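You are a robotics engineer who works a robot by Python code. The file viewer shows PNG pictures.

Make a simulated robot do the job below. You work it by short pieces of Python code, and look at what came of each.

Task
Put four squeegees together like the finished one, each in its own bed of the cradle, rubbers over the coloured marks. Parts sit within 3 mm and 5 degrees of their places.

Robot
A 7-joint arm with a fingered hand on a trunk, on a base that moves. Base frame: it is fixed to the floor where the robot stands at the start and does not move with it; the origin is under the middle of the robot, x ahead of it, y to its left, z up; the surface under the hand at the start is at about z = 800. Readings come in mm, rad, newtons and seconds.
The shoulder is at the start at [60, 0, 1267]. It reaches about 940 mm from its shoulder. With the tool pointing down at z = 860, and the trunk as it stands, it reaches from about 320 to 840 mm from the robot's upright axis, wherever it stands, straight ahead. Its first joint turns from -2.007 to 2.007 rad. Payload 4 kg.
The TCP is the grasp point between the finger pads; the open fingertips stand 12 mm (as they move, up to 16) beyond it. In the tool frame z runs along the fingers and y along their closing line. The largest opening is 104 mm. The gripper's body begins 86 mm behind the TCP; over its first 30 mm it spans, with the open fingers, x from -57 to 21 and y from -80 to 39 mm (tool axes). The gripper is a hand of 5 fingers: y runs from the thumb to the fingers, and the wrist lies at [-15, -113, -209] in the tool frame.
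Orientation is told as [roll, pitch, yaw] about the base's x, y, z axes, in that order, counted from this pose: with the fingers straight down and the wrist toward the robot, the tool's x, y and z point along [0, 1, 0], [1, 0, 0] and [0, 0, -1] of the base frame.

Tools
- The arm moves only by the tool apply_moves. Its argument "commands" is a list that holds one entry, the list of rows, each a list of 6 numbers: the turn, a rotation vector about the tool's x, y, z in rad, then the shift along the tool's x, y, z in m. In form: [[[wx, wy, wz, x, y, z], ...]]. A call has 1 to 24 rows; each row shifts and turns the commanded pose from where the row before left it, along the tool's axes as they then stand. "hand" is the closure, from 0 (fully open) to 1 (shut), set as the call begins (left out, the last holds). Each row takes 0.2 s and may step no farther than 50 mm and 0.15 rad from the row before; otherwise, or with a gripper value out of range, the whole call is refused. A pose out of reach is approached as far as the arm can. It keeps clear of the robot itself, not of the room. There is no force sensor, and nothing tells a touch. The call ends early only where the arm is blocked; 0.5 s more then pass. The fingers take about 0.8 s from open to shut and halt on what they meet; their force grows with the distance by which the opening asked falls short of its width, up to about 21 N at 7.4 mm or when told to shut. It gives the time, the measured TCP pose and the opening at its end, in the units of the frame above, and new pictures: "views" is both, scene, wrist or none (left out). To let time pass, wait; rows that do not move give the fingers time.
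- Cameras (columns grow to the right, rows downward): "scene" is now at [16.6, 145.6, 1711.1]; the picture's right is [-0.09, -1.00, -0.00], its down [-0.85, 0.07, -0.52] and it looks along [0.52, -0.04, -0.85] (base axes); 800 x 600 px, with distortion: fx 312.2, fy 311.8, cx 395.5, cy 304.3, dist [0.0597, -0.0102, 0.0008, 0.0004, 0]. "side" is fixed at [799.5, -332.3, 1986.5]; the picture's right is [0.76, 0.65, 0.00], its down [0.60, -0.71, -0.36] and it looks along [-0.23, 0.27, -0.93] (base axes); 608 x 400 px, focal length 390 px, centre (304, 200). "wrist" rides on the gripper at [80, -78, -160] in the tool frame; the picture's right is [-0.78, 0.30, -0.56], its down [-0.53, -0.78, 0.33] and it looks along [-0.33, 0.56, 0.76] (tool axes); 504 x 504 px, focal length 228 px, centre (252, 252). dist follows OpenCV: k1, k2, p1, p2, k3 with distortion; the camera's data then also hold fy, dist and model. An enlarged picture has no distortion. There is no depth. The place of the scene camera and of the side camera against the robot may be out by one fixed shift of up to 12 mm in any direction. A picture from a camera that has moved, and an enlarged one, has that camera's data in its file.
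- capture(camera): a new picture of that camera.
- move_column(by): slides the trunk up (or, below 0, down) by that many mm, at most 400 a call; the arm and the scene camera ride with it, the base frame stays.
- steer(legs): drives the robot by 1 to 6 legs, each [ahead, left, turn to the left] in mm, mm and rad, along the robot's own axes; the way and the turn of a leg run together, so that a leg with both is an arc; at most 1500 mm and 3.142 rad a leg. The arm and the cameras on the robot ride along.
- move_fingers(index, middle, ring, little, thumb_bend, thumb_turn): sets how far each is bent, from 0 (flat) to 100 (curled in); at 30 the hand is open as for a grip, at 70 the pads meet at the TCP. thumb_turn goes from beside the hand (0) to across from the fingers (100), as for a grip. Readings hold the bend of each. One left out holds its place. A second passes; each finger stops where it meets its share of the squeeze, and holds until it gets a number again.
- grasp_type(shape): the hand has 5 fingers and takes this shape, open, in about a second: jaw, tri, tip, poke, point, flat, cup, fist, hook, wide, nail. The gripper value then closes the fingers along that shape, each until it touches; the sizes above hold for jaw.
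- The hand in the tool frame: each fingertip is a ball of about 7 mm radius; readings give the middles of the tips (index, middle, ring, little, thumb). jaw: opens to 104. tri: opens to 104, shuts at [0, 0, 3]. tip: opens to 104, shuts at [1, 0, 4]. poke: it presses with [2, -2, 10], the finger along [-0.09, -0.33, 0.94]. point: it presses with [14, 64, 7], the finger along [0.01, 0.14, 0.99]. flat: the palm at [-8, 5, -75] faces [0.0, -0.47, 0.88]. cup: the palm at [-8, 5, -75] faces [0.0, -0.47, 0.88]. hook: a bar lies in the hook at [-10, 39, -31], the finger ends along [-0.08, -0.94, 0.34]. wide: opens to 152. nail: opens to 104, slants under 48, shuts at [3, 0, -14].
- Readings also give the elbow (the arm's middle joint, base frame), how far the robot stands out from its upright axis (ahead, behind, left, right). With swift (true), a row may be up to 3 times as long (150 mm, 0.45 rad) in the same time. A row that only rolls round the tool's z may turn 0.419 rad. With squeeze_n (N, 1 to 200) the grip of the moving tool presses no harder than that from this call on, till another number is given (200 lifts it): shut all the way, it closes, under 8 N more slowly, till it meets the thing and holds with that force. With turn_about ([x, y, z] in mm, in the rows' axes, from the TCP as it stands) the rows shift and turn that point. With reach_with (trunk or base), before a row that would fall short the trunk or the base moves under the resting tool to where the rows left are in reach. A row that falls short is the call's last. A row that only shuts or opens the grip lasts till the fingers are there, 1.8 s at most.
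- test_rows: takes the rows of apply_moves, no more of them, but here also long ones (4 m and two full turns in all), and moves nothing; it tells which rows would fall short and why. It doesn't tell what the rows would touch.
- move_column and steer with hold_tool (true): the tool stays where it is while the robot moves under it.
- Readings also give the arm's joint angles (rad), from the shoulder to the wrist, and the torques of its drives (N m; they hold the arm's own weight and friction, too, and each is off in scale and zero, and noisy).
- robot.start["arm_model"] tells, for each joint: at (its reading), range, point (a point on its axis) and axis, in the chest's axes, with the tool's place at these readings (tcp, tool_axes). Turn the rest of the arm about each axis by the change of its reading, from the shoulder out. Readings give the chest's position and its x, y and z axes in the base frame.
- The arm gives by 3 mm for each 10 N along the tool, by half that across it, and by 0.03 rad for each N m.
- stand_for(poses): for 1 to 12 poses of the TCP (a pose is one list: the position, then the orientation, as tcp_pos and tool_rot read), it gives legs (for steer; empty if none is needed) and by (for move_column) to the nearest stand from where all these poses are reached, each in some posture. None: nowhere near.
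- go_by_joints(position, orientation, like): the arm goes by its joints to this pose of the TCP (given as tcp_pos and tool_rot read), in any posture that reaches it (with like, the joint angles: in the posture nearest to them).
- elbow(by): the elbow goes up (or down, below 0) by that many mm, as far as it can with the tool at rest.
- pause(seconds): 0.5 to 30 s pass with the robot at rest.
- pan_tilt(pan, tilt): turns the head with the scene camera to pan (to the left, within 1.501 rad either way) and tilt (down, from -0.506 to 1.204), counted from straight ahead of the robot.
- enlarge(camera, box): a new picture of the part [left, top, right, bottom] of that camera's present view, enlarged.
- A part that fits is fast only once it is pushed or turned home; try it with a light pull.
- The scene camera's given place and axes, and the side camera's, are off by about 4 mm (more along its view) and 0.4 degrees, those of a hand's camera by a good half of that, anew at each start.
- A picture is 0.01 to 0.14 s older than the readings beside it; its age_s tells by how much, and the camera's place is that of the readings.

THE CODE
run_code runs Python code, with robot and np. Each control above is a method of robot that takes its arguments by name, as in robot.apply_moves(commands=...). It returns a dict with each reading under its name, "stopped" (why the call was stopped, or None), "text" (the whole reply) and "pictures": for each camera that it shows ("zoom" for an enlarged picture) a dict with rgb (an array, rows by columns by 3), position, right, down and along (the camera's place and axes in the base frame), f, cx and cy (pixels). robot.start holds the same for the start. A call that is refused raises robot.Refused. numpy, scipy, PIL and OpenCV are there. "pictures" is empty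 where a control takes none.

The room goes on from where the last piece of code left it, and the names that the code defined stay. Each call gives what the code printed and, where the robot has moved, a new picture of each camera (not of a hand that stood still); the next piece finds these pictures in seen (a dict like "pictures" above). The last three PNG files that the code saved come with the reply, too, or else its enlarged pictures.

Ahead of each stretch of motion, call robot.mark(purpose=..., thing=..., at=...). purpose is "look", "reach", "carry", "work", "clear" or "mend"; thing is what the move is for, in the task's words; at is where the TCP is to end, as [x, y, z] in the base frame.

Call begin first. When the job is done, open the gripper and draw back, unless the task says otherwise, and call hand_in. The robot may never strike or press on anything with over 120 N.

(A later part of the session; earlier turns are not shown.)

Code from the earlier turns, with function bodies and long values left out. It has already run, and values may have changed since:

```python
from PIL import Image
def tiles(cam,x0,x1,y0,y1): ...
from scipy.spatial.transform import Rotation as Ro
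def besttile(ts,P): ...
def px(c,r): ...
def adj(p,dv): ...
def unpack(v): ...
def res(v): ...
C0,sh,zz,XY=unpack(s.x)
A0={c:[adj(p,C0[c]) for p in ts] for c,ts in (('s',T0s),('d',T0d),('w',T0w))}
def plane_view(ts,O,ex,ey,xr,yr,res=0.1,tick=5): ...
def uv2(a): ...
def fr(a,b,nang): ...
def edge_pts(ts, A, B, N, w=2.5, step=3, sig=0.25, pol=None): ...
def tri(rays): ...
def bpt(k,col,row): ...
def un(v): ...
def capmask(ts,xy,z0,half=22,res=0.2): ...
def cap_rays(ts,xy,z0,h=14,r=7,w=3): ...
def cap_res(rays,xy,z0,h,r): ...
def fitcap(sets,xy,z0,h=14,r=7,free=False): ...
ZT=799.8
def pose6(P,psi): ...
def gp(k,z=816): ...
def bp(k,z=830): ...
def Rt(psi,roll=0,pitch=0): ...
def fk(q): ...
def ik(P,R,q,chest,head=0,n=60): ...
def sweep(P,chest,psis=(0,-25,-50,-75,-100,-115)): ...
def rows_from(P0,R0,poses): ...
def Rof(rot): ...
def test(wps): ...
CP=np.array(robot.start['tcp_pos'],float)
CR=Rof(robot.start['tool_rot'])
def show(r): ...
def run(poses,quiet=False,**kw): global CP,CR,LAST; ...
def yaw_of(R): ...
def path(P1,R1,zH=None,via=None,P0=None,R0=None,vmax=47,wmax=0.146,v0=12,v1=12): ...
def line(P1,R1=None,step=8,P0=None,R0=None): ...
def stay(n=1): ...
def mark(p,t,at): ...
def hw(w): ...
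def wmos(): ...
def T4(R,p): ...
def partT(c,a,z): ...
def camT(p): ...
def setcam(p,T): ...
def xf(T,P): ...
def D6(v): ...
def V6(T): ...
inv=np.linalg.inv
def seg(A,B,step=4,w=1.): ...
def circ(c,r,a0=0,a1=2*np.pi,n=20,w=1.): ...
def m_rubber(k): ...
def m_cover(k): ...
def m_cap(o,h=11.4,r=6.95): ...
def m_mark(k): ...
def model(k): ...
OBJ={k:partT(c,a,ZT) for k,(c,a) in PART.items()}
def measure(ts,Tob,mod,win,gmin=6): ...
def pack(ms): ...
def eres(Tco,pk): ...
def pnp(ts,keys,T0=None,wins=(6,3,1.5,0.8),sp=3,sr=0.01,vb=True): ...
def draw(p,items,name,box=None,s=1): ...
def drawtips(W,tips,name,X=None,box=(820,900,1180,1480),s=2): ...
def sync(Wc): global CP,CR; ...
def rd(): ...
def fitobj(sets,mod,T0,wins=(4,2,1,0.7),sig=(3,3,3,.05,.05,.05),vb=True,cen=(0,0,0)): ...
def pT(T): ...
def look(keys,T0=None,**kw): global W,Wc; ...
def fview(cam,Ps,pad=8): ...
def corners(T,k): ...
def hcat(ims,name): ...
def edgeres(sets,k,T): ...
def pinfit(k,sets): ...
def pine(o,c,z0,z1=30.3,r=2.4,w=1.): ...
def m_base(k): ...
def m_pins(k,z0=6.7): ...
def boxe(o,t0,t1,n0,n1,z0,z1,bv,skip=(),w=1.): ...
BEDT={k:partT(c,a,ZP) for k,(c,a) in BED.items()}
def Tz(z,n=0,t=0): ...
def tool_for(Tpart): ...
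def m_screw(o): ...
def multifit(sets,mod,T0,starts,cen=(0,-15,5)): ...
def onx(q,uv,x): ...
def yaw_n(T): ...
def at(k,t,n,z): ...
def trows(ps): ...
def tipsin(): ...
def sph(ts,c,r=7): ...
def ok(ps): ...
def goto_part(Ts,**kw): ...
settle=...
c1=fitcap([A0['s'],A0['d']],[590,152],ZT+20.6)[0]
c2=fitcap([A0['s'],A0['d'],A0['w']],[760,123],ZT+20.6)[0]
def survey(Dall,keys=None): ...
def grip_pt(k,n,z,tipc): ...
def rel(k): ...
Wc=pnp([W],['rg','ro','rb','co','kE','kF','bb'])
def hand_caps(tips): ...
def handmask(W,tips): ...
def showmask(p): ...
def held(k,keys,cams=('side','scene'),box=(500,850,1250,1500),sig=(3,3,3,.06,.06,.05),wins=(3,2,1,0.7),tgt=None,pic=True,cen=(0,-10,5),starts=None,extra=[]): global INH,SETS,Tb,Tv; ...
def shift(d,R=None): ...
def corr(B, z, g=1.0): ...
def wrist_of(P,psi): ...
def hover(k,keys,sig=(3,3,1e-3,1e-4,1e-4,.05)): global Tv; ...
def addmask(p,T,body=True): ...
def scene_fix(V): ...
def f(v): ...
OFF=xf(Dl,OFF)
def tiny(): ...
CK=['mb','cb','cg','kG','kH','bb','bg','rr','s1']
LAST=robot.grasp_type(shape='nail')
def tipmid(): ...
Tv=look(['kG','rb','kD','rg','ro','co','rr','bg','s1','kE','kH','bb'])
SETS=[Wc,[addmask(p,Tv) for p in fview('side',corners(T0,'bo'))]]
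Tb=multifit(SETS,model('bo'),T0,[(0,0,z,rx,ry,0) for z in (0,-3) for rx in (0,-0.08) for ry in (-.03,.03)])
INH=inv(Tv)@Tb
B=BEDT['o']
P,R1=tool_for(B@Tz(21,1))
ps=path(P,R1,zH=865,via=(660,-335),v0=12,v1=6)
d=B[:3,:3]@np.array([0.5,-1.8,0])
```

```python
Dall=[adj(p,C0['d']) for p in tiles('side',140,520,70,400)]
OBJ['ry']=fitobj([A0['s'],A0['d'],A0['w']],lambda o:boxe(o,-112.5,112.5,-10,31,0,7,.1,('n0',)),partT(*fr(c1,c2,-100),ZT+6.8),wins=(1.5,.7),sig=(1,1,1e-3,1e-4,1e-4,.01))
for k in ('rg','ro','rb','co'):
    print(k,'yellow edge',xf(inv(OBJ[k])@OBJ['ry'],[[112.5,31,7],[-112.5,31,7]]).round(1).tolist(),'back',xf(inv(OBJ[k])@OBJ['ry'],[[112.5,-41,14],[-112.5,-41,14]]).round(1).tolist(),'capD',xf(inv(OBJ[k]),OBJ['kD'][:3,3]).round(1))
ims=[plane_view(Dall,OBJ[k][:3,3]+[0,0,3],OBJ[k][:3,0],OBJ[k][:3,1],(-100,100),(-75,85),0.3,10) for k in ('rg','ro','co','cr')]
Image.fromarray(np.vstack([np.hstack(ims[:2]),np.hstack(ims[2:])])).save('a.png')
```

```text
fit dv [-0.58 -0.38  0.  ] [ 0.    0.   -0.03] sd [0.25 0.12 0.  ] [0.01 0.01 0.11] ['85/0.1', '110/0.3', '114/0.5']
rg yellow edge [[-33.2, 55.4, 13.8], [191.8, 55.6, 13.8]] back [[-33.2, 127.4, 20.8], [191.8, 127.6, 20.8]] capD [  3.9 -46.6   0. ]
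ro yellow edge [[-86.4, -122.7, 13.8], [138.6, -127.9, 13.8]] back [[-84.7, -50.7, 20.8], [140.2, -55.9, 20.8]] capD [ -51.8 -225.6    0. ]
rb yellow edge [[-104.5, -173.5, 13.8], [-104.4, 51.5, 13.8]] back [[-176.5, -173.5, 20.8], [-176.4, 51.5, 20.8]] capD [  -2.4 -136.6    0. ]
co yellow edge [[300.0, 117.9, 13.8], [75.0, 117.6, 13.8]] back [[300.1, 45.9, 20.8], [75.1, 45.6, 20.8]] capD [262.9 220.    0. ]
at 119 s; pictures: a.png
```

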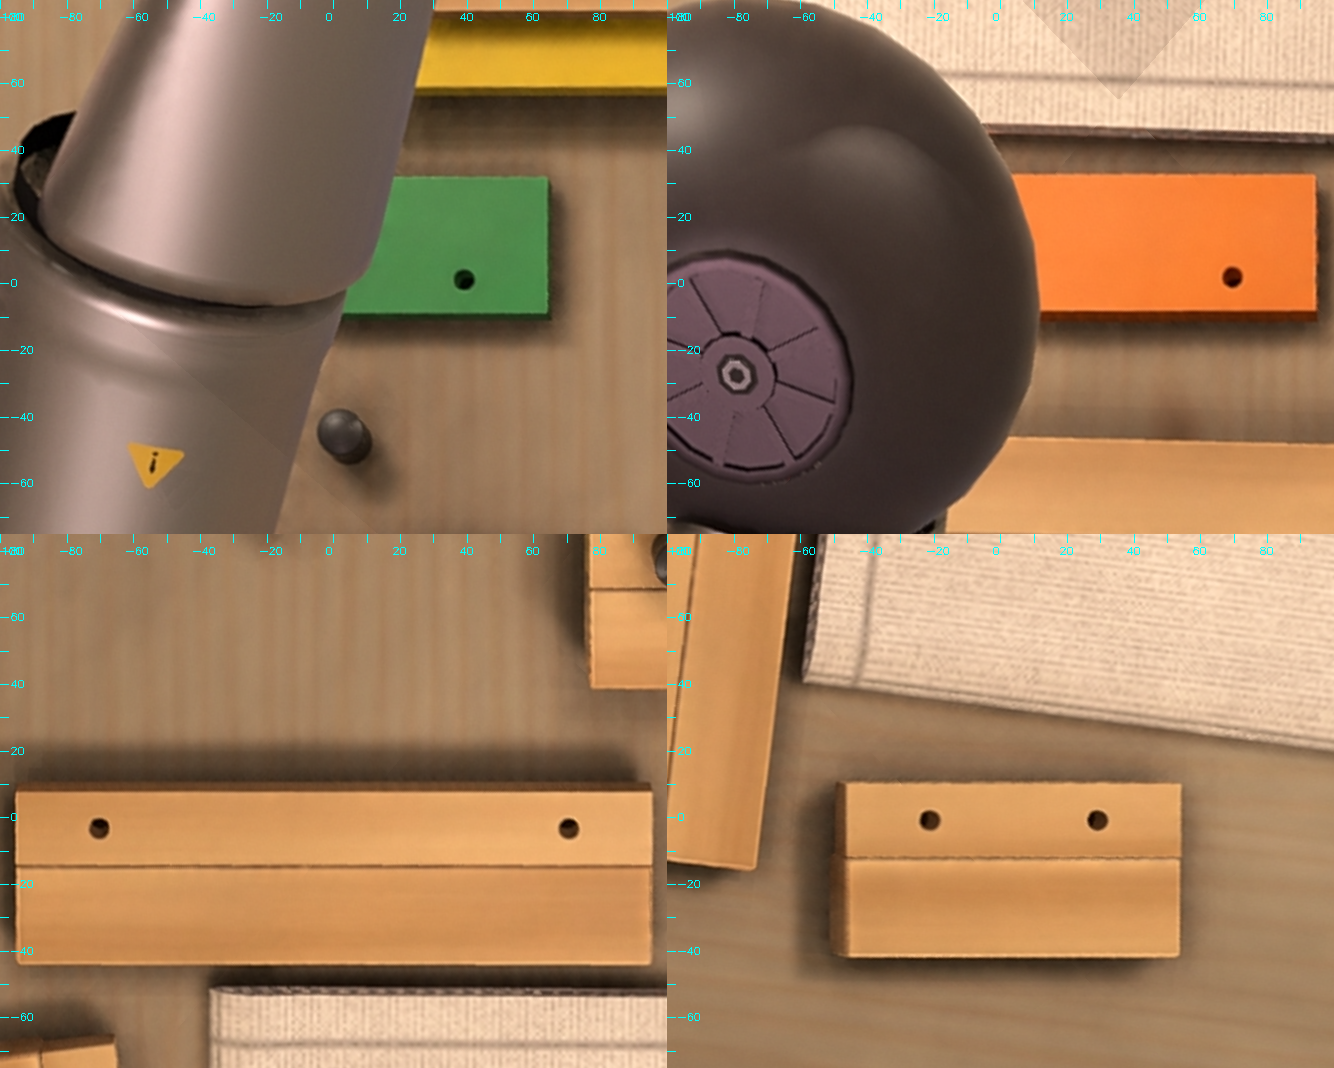

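```python
mark('clear','base of the orange squeegee',CP+[0,0,30])
r=run([shift([0,0,0.5])],hand=hw(56)); OBJ['bo']=BEDT['o'].copy()
def nailG(k,t,n,z,R): return at(k,t,n,z)-R@np.array([1.2,0.4,0])
psi=yaw_n(OBJ['ro'])-180; R=Rt(psi)@Ro.from_euler('x',0.025).as_matrix(); print('thumb z - index z',(R@[0,-62,0])[2])
if (R@[0,-62,0])[2]<0: R=Rt(psi)@Ro.from_euler('x',-0.025).as_matrix()
G=nailG('ro',0,10.0,794.6,R)
mark('reach','orange rubber',G)
ps=path(G+[0,0,17],R,zH=885,via=(650,-40),v0=10,v1=6); print(len(ps))
if ok(ps+line(G,R,30,*ps[-1])):
    r=run(ps[:2]); r=run(ps[2:],hand=hw(48)); print(r['fingertips'][::4],r['joint angles'],r['elbow'])
    hover('ro',['rb','rg','kD','rr','bg','bb','s1','s2','kE','kG','co','cb','ry'] [:-1])
    SKEYS=['mg','mb','mo','s1','s2','kG','kH','bb','cb','cg','rb','kD','rg','rr']
    ims=settle('bo'); hcat(ims+[np.array(Image.open('a.png'))],'a.png')
```

```text
t 120.7 tcp [506.3, -316.4, 810.7] rot [  1.78  -5.1  -99.75] w 55.4 stop None | meas-cmd [-0.1  -0.97  1.26] [ 0.19 -0.03  0.03]
thumb z - index z 1.5498385467121647
17
t 121.7 tcp [515.0, -305.7, 848.8] rot [  1.72  -5.33 -99.58] w 56.1 stop None | meas-cmd [-0.86 -2.92 -1.23] [-0.18  0.05  0.17]
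t 126.1 tcp [663.2, 242.1, 814.5] rot [  0.     1.55 -98.78] w 48.7 stop None | meas-cmd [-4.98 -0.37  2.89] [ 0.11 -0.02  0.12]
[[0.5, 31.2, -13.5], [0.5, -30.9, -13.7]] [-1.176, 1.162, -0.538, 1.548, 0.178, 1.047, 2.407] [450.9, 297.8, 1299.8]
pnp dv [-1.28  1.53 -0.79] [ 0.09 -0.17 -0.08] rb:154/0.3 rg:76/0.2 kD:33/0.7 rr:119/0.6 bg:170/0.3 bb:200/0.3 s1:24/0.2 s2:21/0.4 kE:34/0.3 kG:33/0.7 co:84/0.3 cb:196/0.1
tool vis [664.33 242.84 814.25] yaw -99.04 tilt [ 1.43 -0.23] vis-read [ 1.26  1.76 -0.79] [ 0.03 -0.12  0.16]
fit dv [ 0.16 -0.12  0.  ] [-0.   -0.    0.03] sd [0.06 0.08 0.  ] [0.01 0.01 0.09] ['110/0.1']
tips in ro [[-4.3, -21.7, 27.1], [-13.6, 12.4, 61.6], [-4.1, 40.3, 28.9]] dyaw -0.15
pnp dv [ 0.13 -0.29  0.39] [-0.02  0.03 -0.01] mg:68/0.2 mb:88/0.3 mo:108/0.3 s1:24/0.1 kG:34/0.1 kH:34/0.2 bb:223/0.2 cb:199/0.1 cg:75/0.2 rb:181/0.1 kD:34/0.1 rg:46/0.1 rr:80/0.1
fit dv [ 0.57  0.59 -0.17] [-0.17  0.07  0.02] sd [0.08 0.1  0.19] [0.39 0.14 0.06] ['175/0.1', '246/0.1']
bo rel (array([ 0.57,  0.59, -0.17]), array([-0.17,  0.07,  0.02]))
bo flat (array([ 0.6 ,  0.57, -0.  ]), array([-0.  ,  0.  ,  0.01]))
at 126 s; pictures: scene, wrist, side, a.png
```

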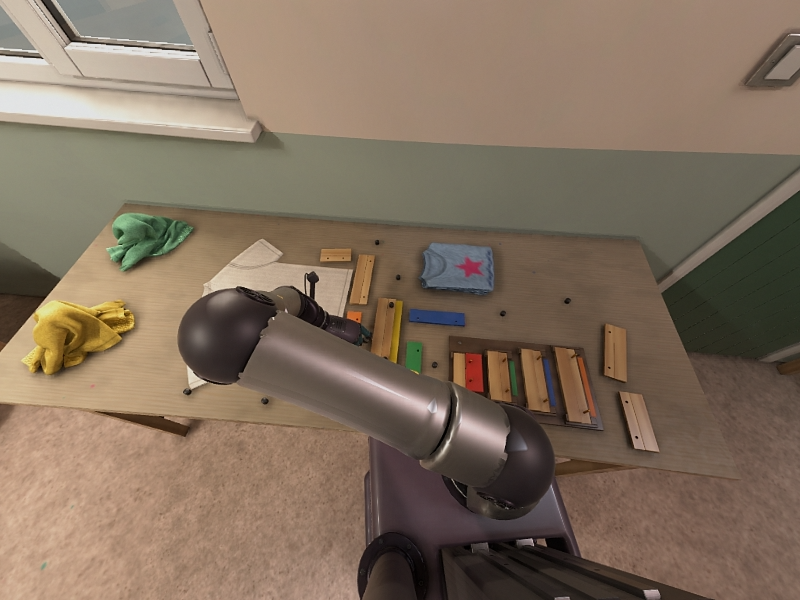

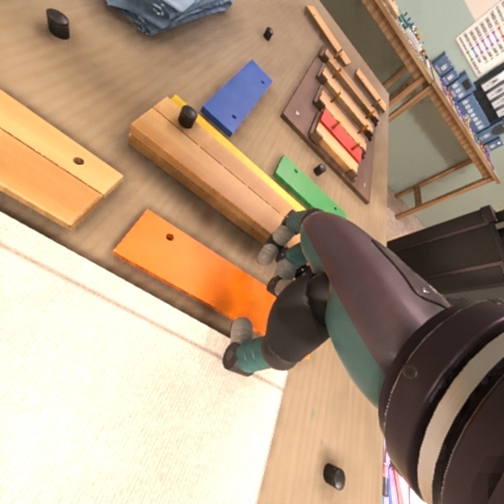

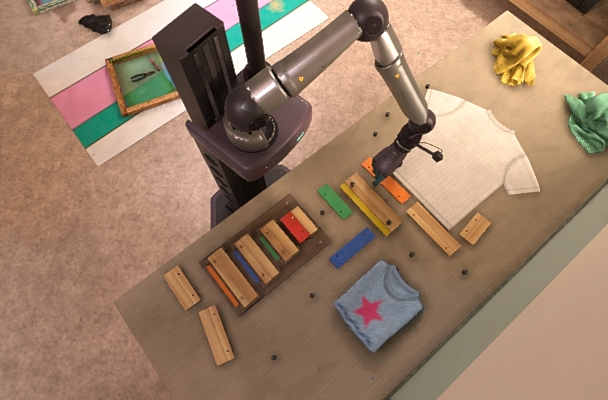

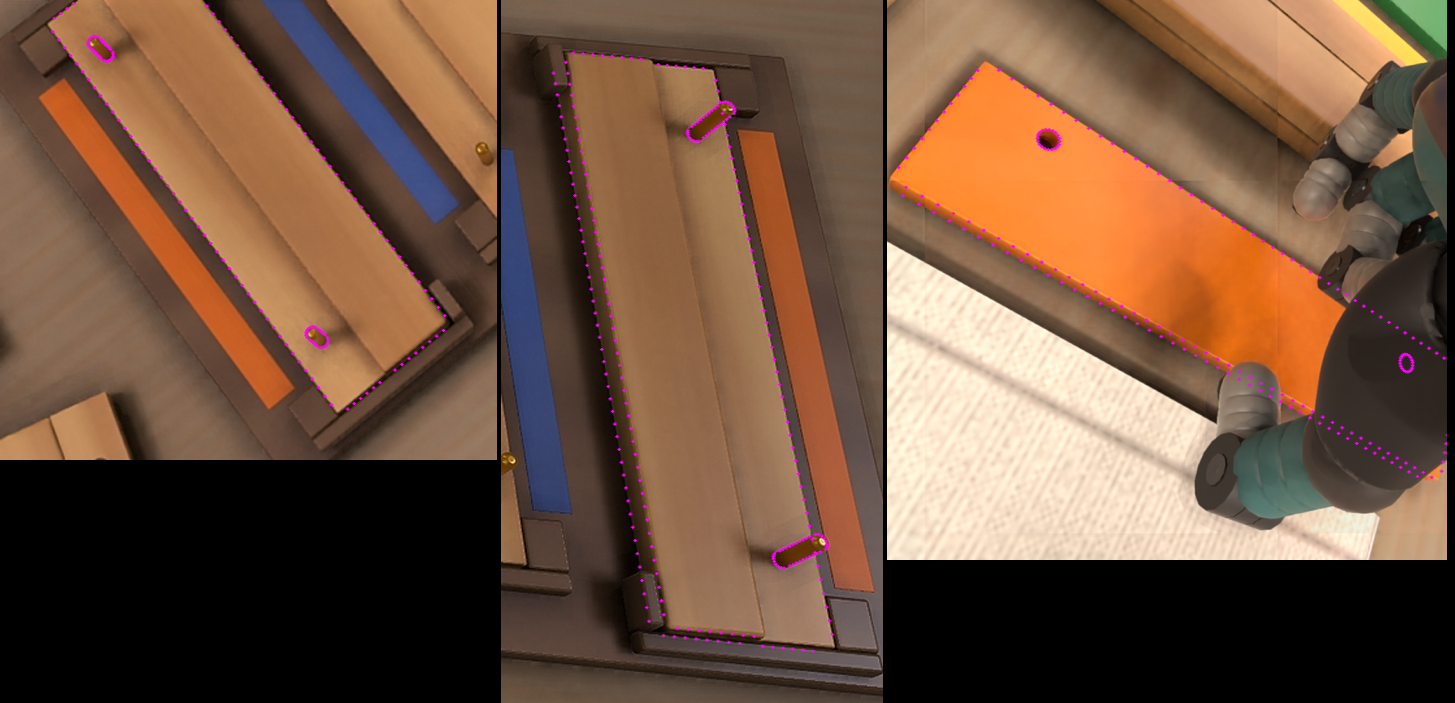

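```python
def tips_in(k): return xf(inv(OBJ[k])@Tv,np.array(LAST['fingertips'])[[0,4]]+OFF)
def pick_nail(k,n=10.5,t=0,zc=8.3,sq=6,wmin=30,name=''):
    tp=tips_in(k); m=tp.mean(0); d=OBJ[k][:3,:3]@np.array([t-m[0],n-m[1],zc-tp[:,2].min()]); G=CP+d; R=CR; h=-d[2]
    r=run([(G+[0,0,max(h-6,9)],R),(G+[0,0,7],R),(G+[0,0,2.5],R),(G,R)]); print(r['fingertips'][::4],r['joint torques'])
    r=run(stay(),hand=1,squeeze_n=sq); print(r['fingertips'][::4])
    mark('carry',name,bp(k[1],810))
    r=run([(G+[0,0,z],R) for z in (5,12,20,28)]); print(r['fingertips'][::4])
def inhand(k,keys,dz=4,cen=(0,10,4),box=(400,750,1350,1550),cams=('side',)):
    global Tv,Tb,INH,SETS
    Tv=look(keys); T0=OBJ[k].copy(); T0[2,3]=Tv[2,3]+dz; SETS=[Wc]+[[addmask(p,Tv) for p in fview(c,corners(T0,k))] for c in cams]
    Tb=multifit(SETS,model(k),T0,[(0,0,z,0,ry,0) for z in (0,-3) for ry in (-.04,0,.04)],cen=cen); INH=inv(Tv)@Tb; print(pT(inv(T0)@Tb)); tipsin(); sync(Wc)
    hcat([draw(Wc[0],[(Tb,model(k))],None,box=box,s=0.6)]+[draw(besttile(V,Tb[:3,3])[0],[(Tb,model(k))],None,s=1.1) for V in SETS[1:]],'a.png')
pick_nail('ro',n=10,name='orange rubber',sq=7)
inhand('ro',['rb','rg','kD','rr','bg','bb','s1','s2','kE','kG','co','cb'])
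```

```text
t 127.2 tcp [668.0, 242.6, 795.8] rot [  0.     1.55 -98.78] w 48.7 stop None | meas-cmd [-0.59 -0.29  0.4 ] [ 0.1  -0.01  0.27]
[[0.5, 31.2, -13.5], [-0.1, -32.4, -13.8]] [1.89, -13.48, -4.56, -1.48, -0.59, 0.25, -0.04]
t 128.6 tcp [667.7, 242.5, 795.9] rot [  0.06   1.55 -98.89] w 35.6 stop None | meas-cmd [-0.89 -0.39  0.5 ] [ 0.09 -0.07  0.15]
[[2.5, 23.2, -14.0], [1.9, -27.2, -14.9]]
t 129.9 tcp [669.5, 241.9, 823.5] rot [  0.06   1.49 -98.84] w 35.2 stop None | meas-cmd [ 0.91 -0.99  0.1 ] [ 0.04 -0.06  0.21]
[[2.5, 23.2, -14.0], [0.6, -26.9, -15.0]]
pnp dv [ 0.    1.87 -0.31] [ 0.09 -0.15 -0.09] rb:154/0.2 rg:72/0.2 kD:34/0.6 rr:127/0.6 bg:175/0.3 bb:210/0.4 s1:24/0.2 s2:23/0.4 kE:34/0.4 kG:34/0.7 co:87/0.3 cb:195/0.1
tool vis [670.66 242.86 822.38] yaw -99.03 tilt [ 1.47 -0.26] vis-read [-0.17  1.57 -0.53] [ 0.03 -0.1   0.16]
[119, 119, 119, 115, 115, 115]
(array([0.81, 1.39, 0.65]), array([-3.82,  1.77,  0.18]))
tips in part [[2.9, -14.7, 7.9], [-9.7, 7.1, 54.9], [1.2, 35.1, 13.4]]
at 130 s; pictures: scene, wrist, side, a.png
```

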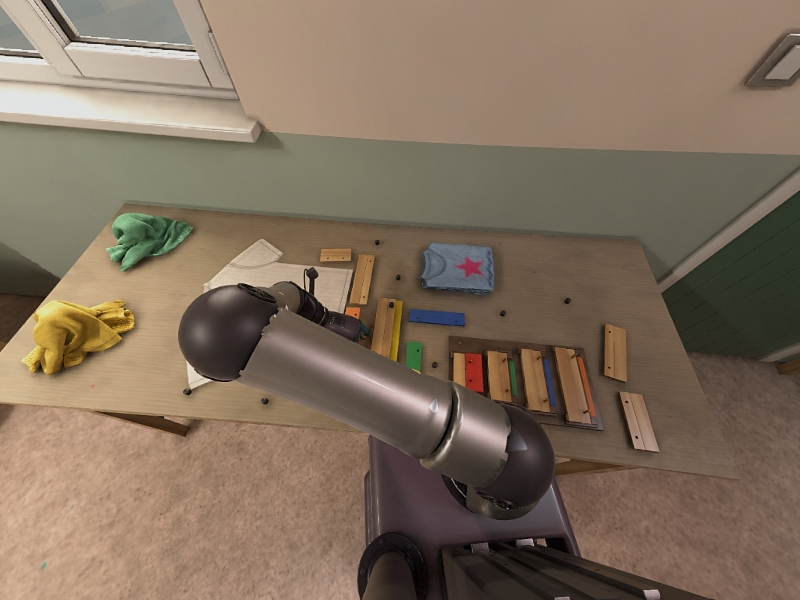

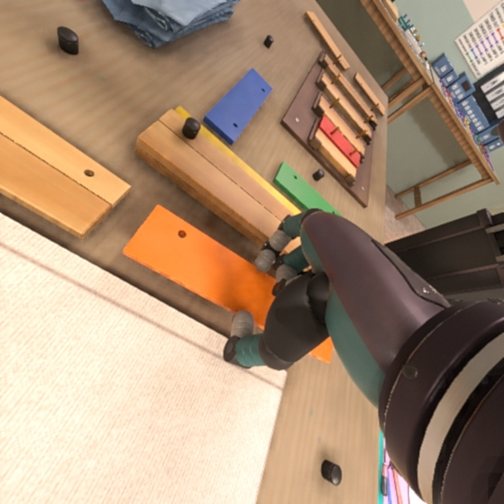

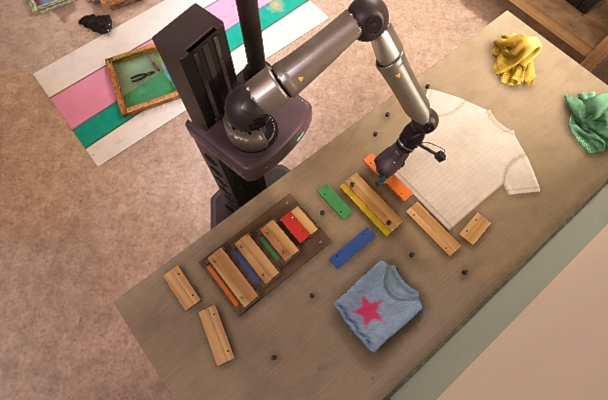

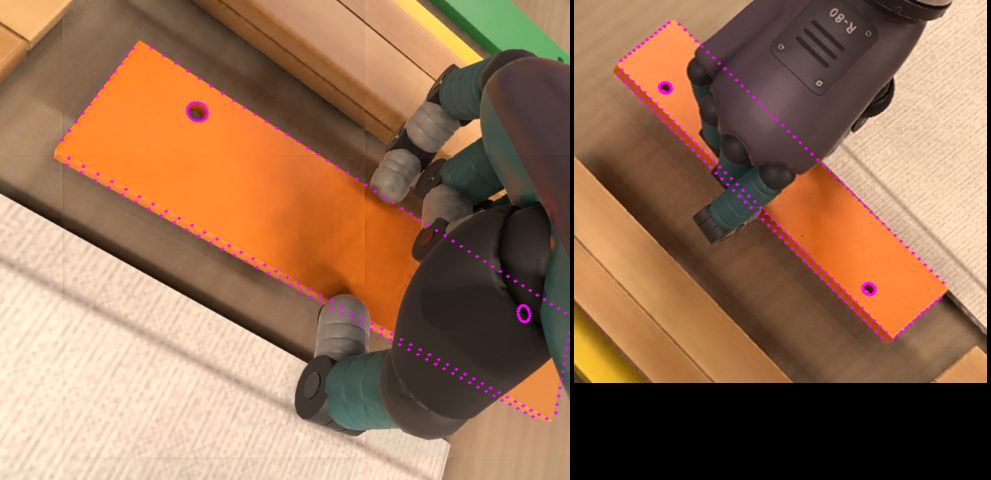

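```python
B=OBJ['bo']; P,R1=tool_for(B@Tz(39))
ps=path(P,R1,zH=885,via=(670,-90),v0=12,v1=6); print(len(ps))
RK=['bb','bg','rr','s1','s2','kD','rg','rb','cb','cg','kG','mb','mg','kC']
if ok(ps+line(*tool_for(B@Tz(10)),30,P,R1)):
    r=run(ps); print(r['fingertips'][::4],r['joint angles'],r['elbow'])
    held('ro',RK,tgt=B,cen=(0,10,4),box=(400,750,1450,1600),extra=[(B,m_pins('o'))],starts=[(0,0,0,0,y,0) for y in (-.03,0,.03)]); tipsin()
```

```text
24
t 135.9 tcp [503.6, -344.4, 842.0] rot [ 2.01  5.44 79.87] w 34.2 stop None | meas-cmd [ 2.9  -3.1  -0.62] [-0.07  0.24  0.42]
[[2.5, 23.2, -14.0], [0.6, -26.9, -15.0]] [0.45, 1.454, -1.166, 1.606, -1.843, -1.695, -0.218] [641.2, -146.1, 1200.3]
pnp dv [ 2.01 -0.48  0.9 ] [-0.04 -0.11 -0.14] bb:115/0.3 bg:173/0.3 rr:127/0.6 s1:24/0.6 s2:24/0.2 kD:27/0.6 rg:157/0.3 rb:193/0.2 cb:128/0.1 cg:101/0.2 mb:51/0.0 mg:59/0.1 kC:33/0.7
tool vis [ 504.68 -343.31  843.22] yaw 79.75 tilt [-5.    2.93] vis-read [1.66 1.02 0.24] [-0.13  0.03  0.13]
pnp dv [ 0.45 -0.49  0.1 ] [-0.03  0.01 -0.02] mo:13/3.1 s1:24/0.1 cb:64/0.1 cg:75/0.3 rb:181/0.1 kD:34/0.1 rg:99/0.1 rr:82/0.2
[154, 154, 154]
fit dv [ 0. -0. -0.] [ 0.01  0.   -0.  ] sd [0.06 0.07 0.17] [0.41 0.16 0.06] ['70/0.1', '67/0.1', '109/0.2']
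rel. to target (array([-4.17,  0.93, 39.05]), array([-2.11,  2.  ,  0.62]))
holes rel pins [[-4.22, 1.69, 36.61], [-4.12, 0.17, 41.49]]
tips in part [[2.4, -14.7, 7.9], [-11.9, 5.4, 55.3], [0.8, 34.8, 15.4]]
at 136 s; pictures: scene, wrist, side, a.png
```

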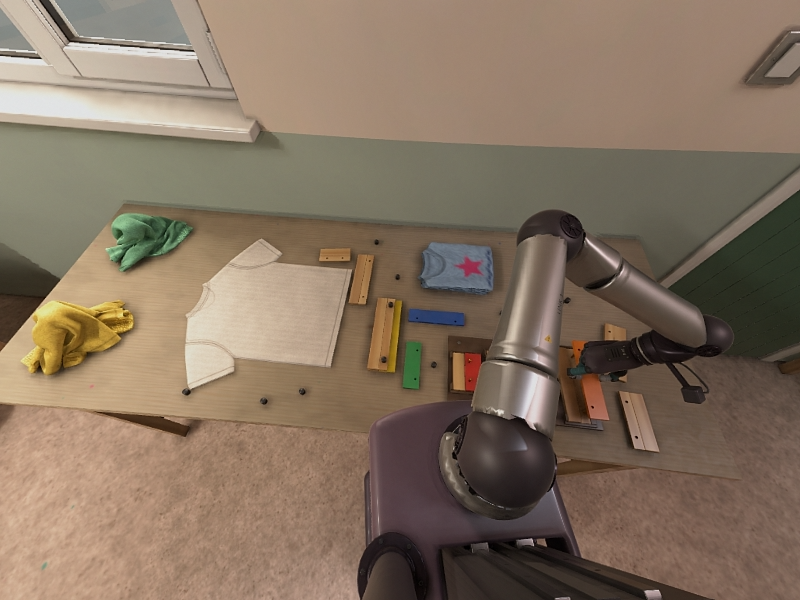

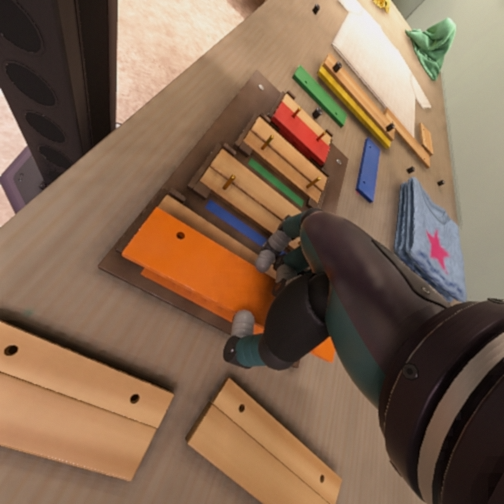

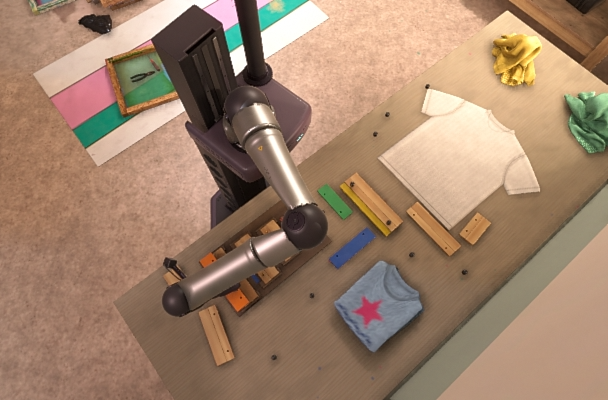

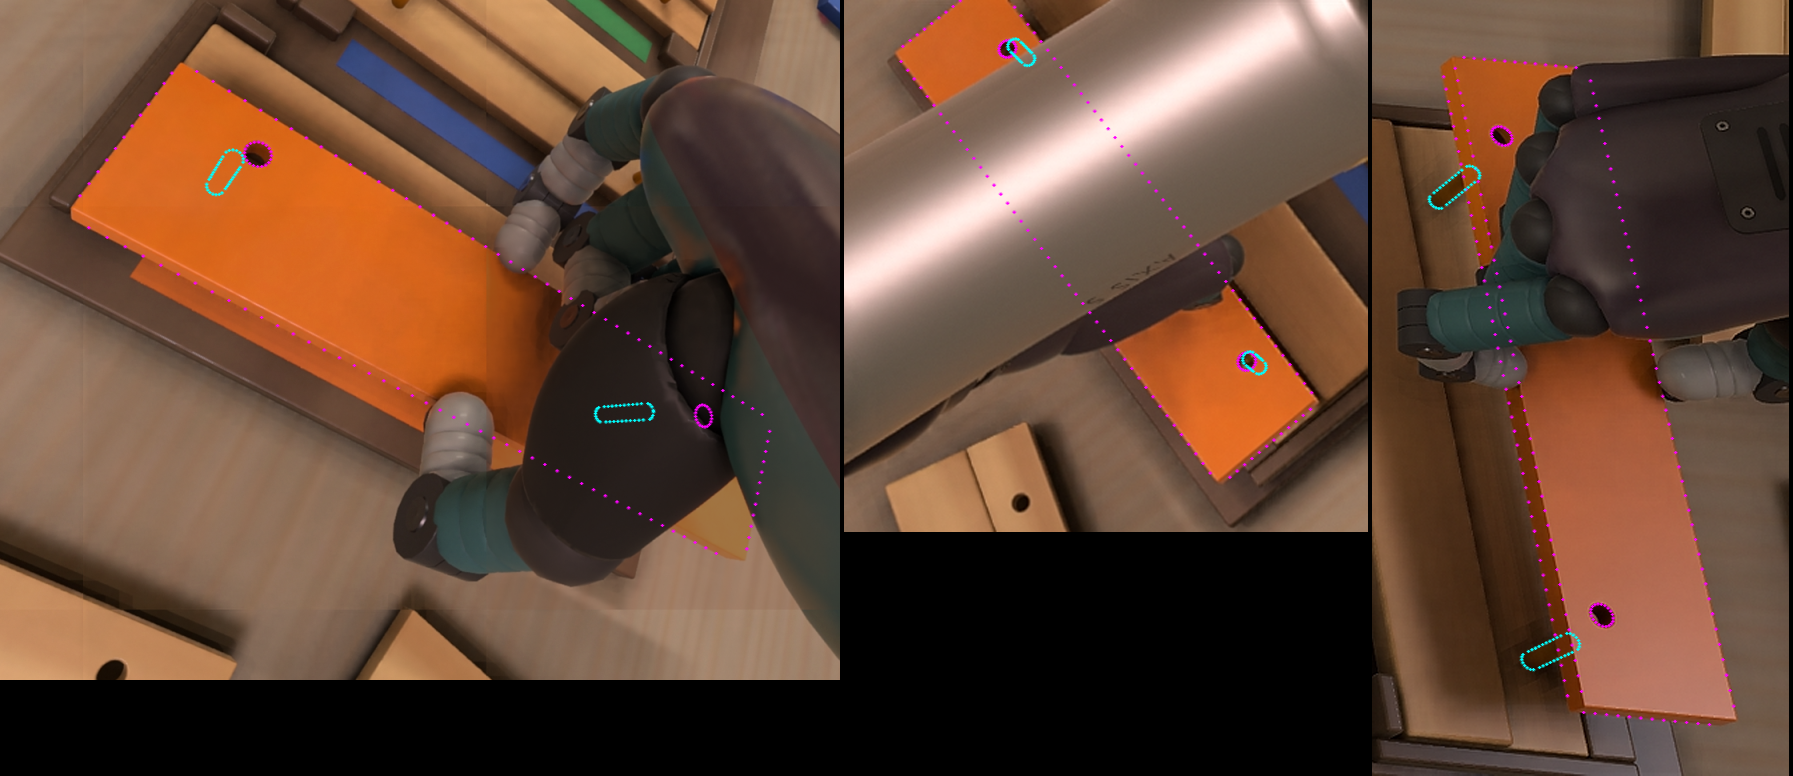

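```python
r=goto_part([B@Tz(36,0,-0.4),B@Tz(32.8,0,-0.4)]); print(r['fingertips'][::4])
held('ro',RK,tgt=B,cen=(0,10,4),pic=False); tipsin(); tiny()
```

```text
t 136.7 tcp [500.0, -340.6, 836.3] rot [ 4.13  7.39 79.41] w 34.2 stop None | meas-cmd [-0.89  1.19 -1.07] [0.2  0.1  0.08]
[[2.5, 23.2, -14.0], [0.6, -26.9, -15.0]]
pnp dv [ 3.31 -1.25  1.41] [-0.02 -0.15 -0.1 ] bb:110/0.3 bg:172/0.3 rr:127/0.7 s1:24/0.6 s2:24/0.2 kD:24/0.6 rg:157/0.2 rb:193/0.2 cb:125/0.1 cg:105/0.2 mb:46/0.1 mg:55/0.1
tool vis [ 500.65 -340.45  836.65] yaw 79.35 tilt [-6.45  5.39] vis-read [2.55 2.19 0.46] [-0.1   0.1   0.12]
pnp dv [ 0.24 -0.37  0.34] [-0.02  0.03 -0.02] s1:24/0.1 kH:14/0.4 cb:67/0.1 cg:75/0.2 rb:181/0.1 kD:34/0.1 rg:98/0.1 rr:68/0.2
fit dv [-0.   -0.06 -0.05] [0.22 0.05 0.01] sd [0.05 0.06 0.19] [0.42 0.18 0.06] ['74/0.1', '65/0.1', '117/0.2']
rel. to target (array([ 0.07, -1.31, 32.03]), array([-0.01, -0.07,  0.04]))
holes rel pins [[0.07, -1.26, 32.12], [0.07, -1.35, 31.95]]
tips in part [[2.4, -14.7, 8.1], [-11.9, 5.7, 55.3], [0.8, 34.9, 15.3]]
at 137 s; pictures: scene, wrist, side, a.png
```

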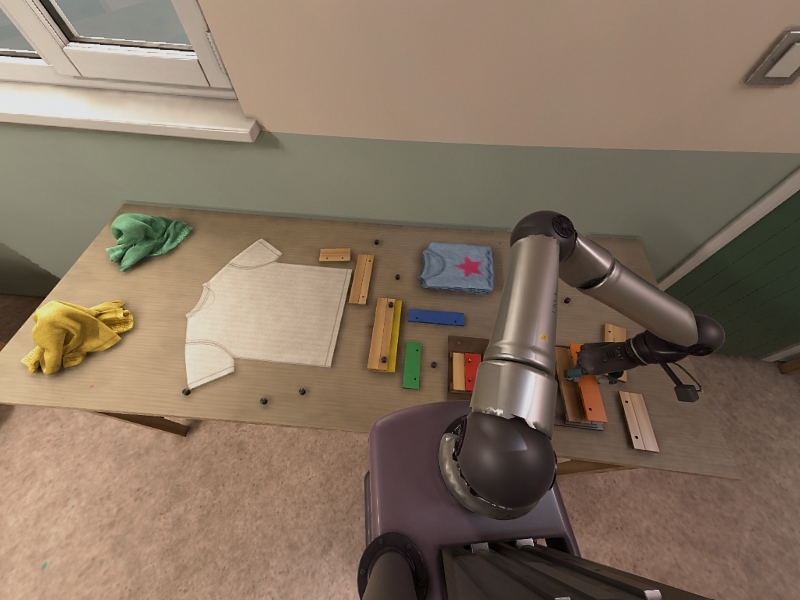

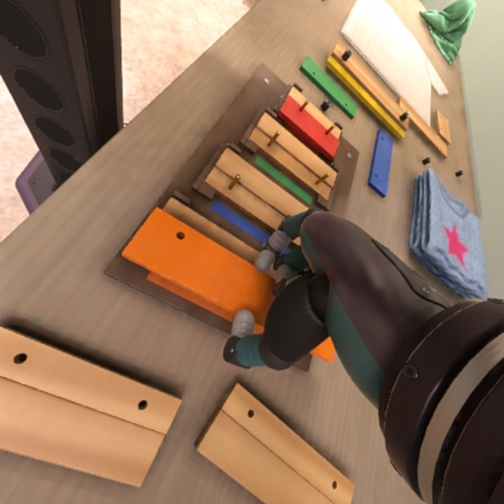

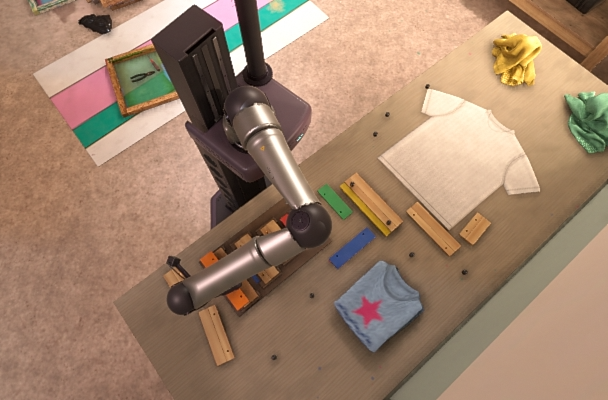

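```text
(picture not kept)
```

```python
r=run([shift(corr(B,z,0.8)) for z in (31.4,30.5,28,25)]); print(r['fingertips'][::4])
held('ro',RK,tgt=B,cen=(0,10,4),pic=False,starts=[(0,0,0,0,y,0) for y in (-.04,0,.04)]); tipsin(); tiny()
```

```text
t 137.9 tcp [499.1, -343.1, 829.4] rot [ 4.13  7.39 79.41] w 34.4 stop None | meas-cmd [-1.41 -1.61 -0.22] [-0.05  0.03  0.06]
[[2.5, 23.2, -14.0], [0.6, -26.9, -15.0]]
pnp dv [ 2.82 -0.31  0.39] [ 0.02 -0.15 -0.14] bb:109/0.4 bg:178/0.3 rr:127/0.7 s1:24/0.5 s2:24/0.3 kD:28/0.6 rg:155/0.3 rb:193/0.2 cb:123/0.1 cg:103/0.2 mb:46/0.0 mg:55/0.1
tool vis [ 500.35 -341.77  829.77] yaw 79.36 tilt [-6.45  5.36] vis-read [2.1  0.96 0.88] [-0.09  0.08  0.17]
pnp dv [ 0.16 -0.36  0.35] [-0.03  0.03 -0.02] s1:24/0.1 kH:15/0.4 cb:73/0.1 cg:75/0.2 rb:181/0.1 kD:34/0.1 rg:98/0.1 rr:69/0.2
[158, 158, 158]
fit dv [0. 0. 0.] [-0.  0.  0.] sd [0.06 0.06 0.2 ] [0.43 0.18 0.06] ['75/0.1', '68/0.1', '106/0.1']
rel. to target (array([ 0.15,  0.05, 25.15]), array([-0.44,  0.59,  0.08]))
holes rel pins [[0.14, 0.15, 24.44], [0.15, -0.04, 25.87]]
tips in part [[2.3, -14.7, 8.0], [-12.5, 5.2, 55.2], [0.6, 34.8, 15.6]]
at 138 s; pictures: scene, wrist, side, a.png
```

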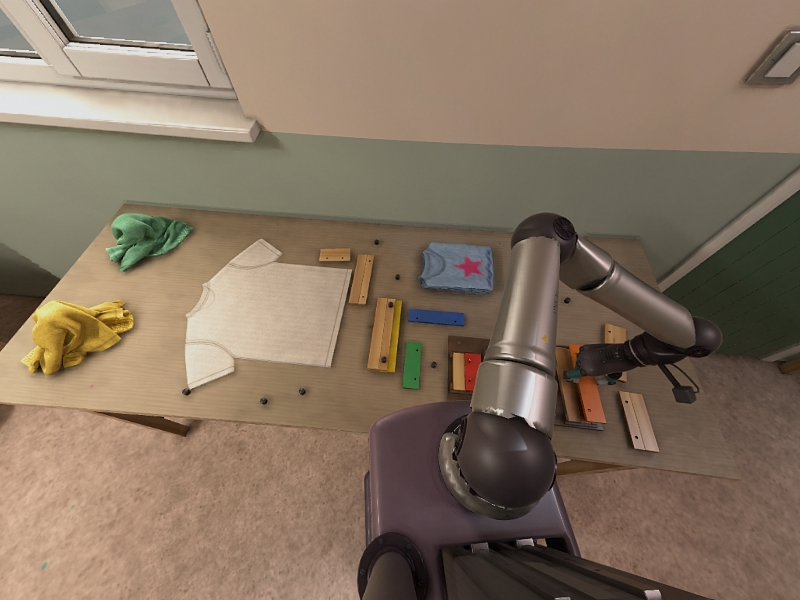

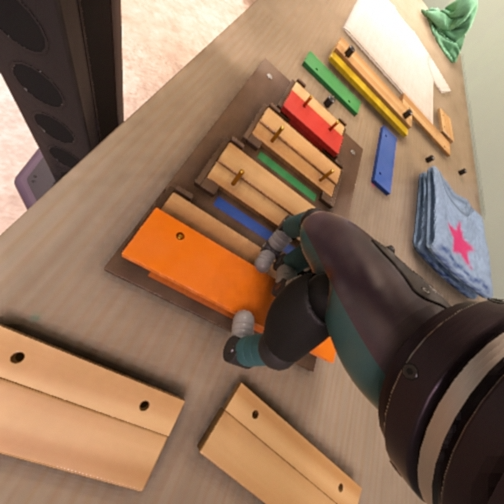

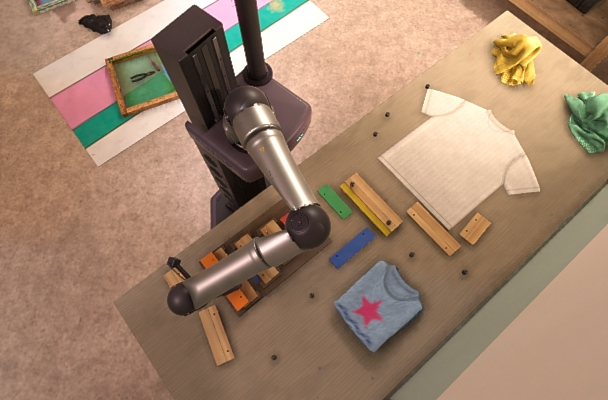

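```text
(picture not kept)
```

```python
r=run([shift(corr(B,z,0.0)) for z in (20,15,11.5)]); print(r['fingertips'][::4])
mark('clear','orange rubber',CP+[0,0,40])
r=run(stay(),hand=hw(48)); OBJ['ro']=OBJ['bo']@Tz(6.8)
psi=yaw_n(OBJ['rb']); R=Rt(psi); G=nailG('rb',0,10.5,794,R)
mark('reach','blue rubber',G)
ps=path(G+[0,0,16],R,zH=880,via=(640,-190),v0=10,v1=6); print(len(ps))
if ok(ps+line(G,R,30,*ps[-1])):
    r=run(ps); print(r['fingertips'][::4],r['joint angles'],r['elbow'])
    hover('rb',['rg','kD','kE','kF','co','cr','s1','kG','kC'])
    ims=settle('ro'); hcat(ims+[np.array(Image.open('a.png'))],'a.png')
```

```text
t 138.9 tcp [499.8, -343.3, 815.5] rot [ 4.13  7.33 79.41] w 34.4 stop None | meas-cmd [-0.55 -1.53 -0.62] [0.   0.04 0.04]
[[2.5, 23.2, -14.0], [0.6, -26.9, -15.0]]
t 140.3 tcp [500.7, -342.3, 814.6] rot [ 4.13  7.1  79.58] w 48.5 stop None | meas-cmd [ 0.35 -0.53 -1.52] [ 0.23 -0.    0.22]
15
t 144.8 tcp [724.4, -15.9, 807.9] rot [ -0.06  -0.11 -10.14] w 48.6 stop None | meas-cmd [-1.06 -3.49 -2.1 ] [-0.08 -0.1   0.04]
[[0.6, 30.6, -13.2], [0.1, -31.9, -14.5]] [-0.726, 1.23, -0.773, 2.213, -0.394, -0.768, 1.159] [570.8, 223.8, 1278.4]
pnp dv [ 1.03  0.67 -0.14] [ 0.09 -0.03 -0.15] rg:52/0.2 kE:34/0.5 kF:25/0.3 co:108/0.1 s1:24/1.0
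tool vis [725.25 -13.87 809.  ] yaw -10.35 tilt [-0.18 -0.18] vis-read [-0.21 -0.93  0.5 ] [-0.03  0.    0.17]
fit dv [-0.07  0.17  0.  ] [0.   0.   0.01] sd [0.06 0.09 0.  ] [0.01 0.01 0.11] ['97/0.2']
tips in rb [[1.8, 41.1, 22.5], [11.3, 6.4, 56.5], [2.1, -21.4, 23.6]] dyaw -0.17
pnp dv [ 0.32 -0.48  0.53] [-0.03  0.03 -0.01] mg:68/0.2 mb:88/0.2 s1:17/0.1 kG:34/0.1 kH:34/0.1 bb:222/0.1 cb:198/0.1 cg:75/0.2 rr:18/0.2
fit dv [0.2  0.18 0.44] [-0.3   0.14  0.05] sd [0.14 0.1  0.2 ] [0.36 0.18 0.09] ['154/0.1', '183/0.2']
ro rel (array([0.81, 0.75, 7.24]), array([-0.3 ,  0.14,  0.06]))
ro flat (array([0.7 , 0.91, 6.8 ]), array([-0.  ,  0.  ,  0.01]))
at 145 s; pictures: scene, wrist, side, a.png
```

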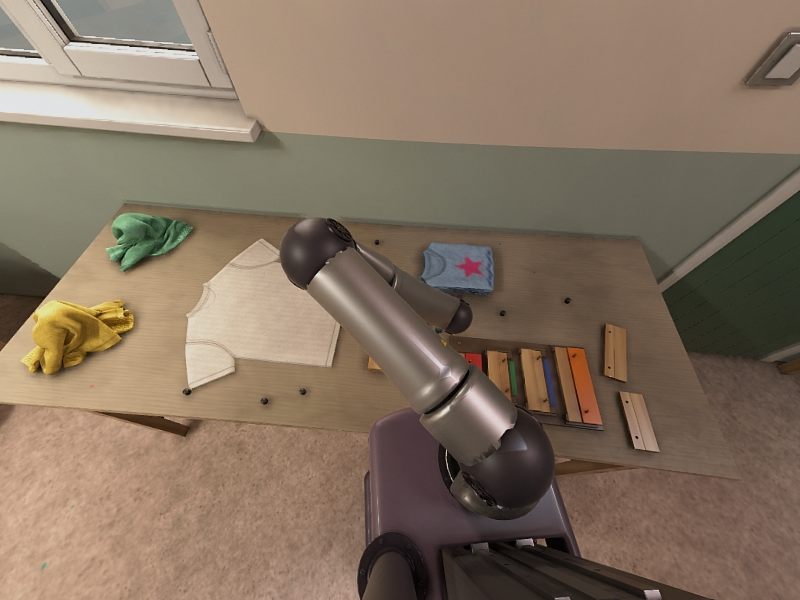

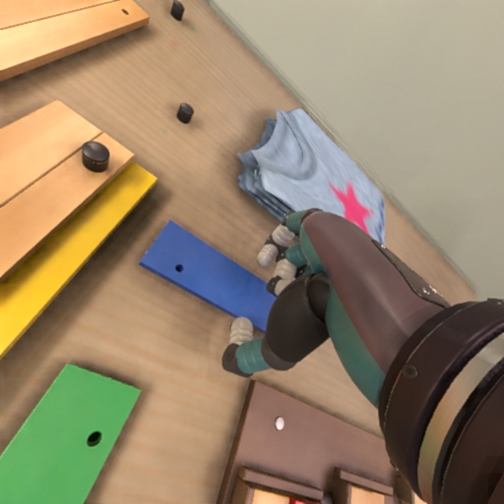

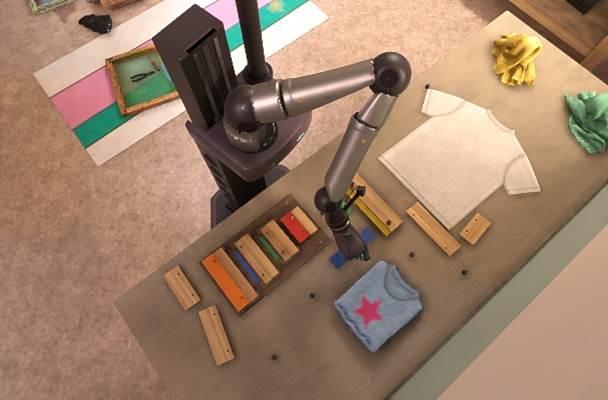

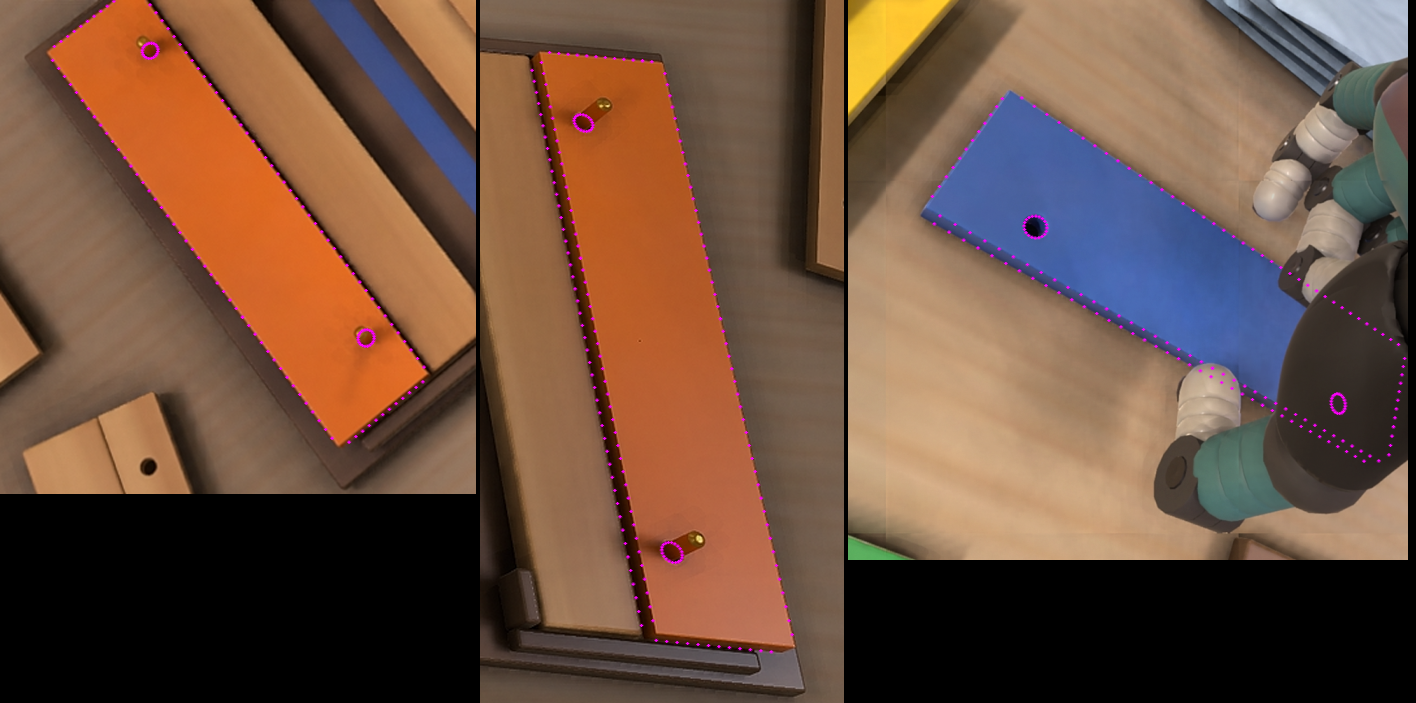

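```python
pick_nail('rb',name='blue rubber',zc=7.6,sq=5)
inhand('rb',['rg','kD','kE','kF','co','cr','s1','kG','kC'])
```

```text
t 146.2 tcp [724.9, -11.5, 795.4] rot [ -0.06  -0.06 -10.08] w 48.7 stop None | meas-cmd [-1.35  0.59  1.31] [0.11 0.14 0.27]
[[0.6, 30.6, -13.2], [0.1, -31.9, -14.5]] [2.18, -11.1, -5.52, 1.03, 0.29, -0.2, 0.06]
t 147.0 tcp [724.7, -11.4, 794.0] rot [ -0.06  -0.11 -10.08] w 37.2 stop None | meas-cmd [-1.55  0.69 -0.09] [0.1  0.08 0.27]
[[1.1, 25.1, -13.6], [0.8, -27.1, -14.5]]
t 148.3 tcp [723.7, -12.9, 820.5] rot [ -0.06  -0.11 -10.08] w 35.9 stop None | meas-cmd [-2.55 -0.81 -1.59] [0.1  0.08 0.27]
[[1.1, 25.1, -13.6], [0.8, -27.1, -14.5]]
pnp dv [-0.42 -1.01  0.54] [ 0.06 -0.09 -0.07] rg:54/0.2 kE:34/0.4 kF:31/0.5 co:122/0.1 s1:24/1.0
tool vis [726.09 -11.82 820.87] yaw -10.34 tilt [-0.11 -0.14] vis-read [ 1.2   0.78 -0.42] [0.05 0.02 0.12]
[111, 111, 111, 111, 111, 111]
(array([ 0.43, -0.19,  1.29]), array([0.44, 0.07, 0.67]))
tips in part [[-0.9, 36.3, 8.1], [8.4, 7.6, 52.6], [-1.4, -15.9, 9.3]]
at 148 s; pictures: scene, wrist, side, a.png
```

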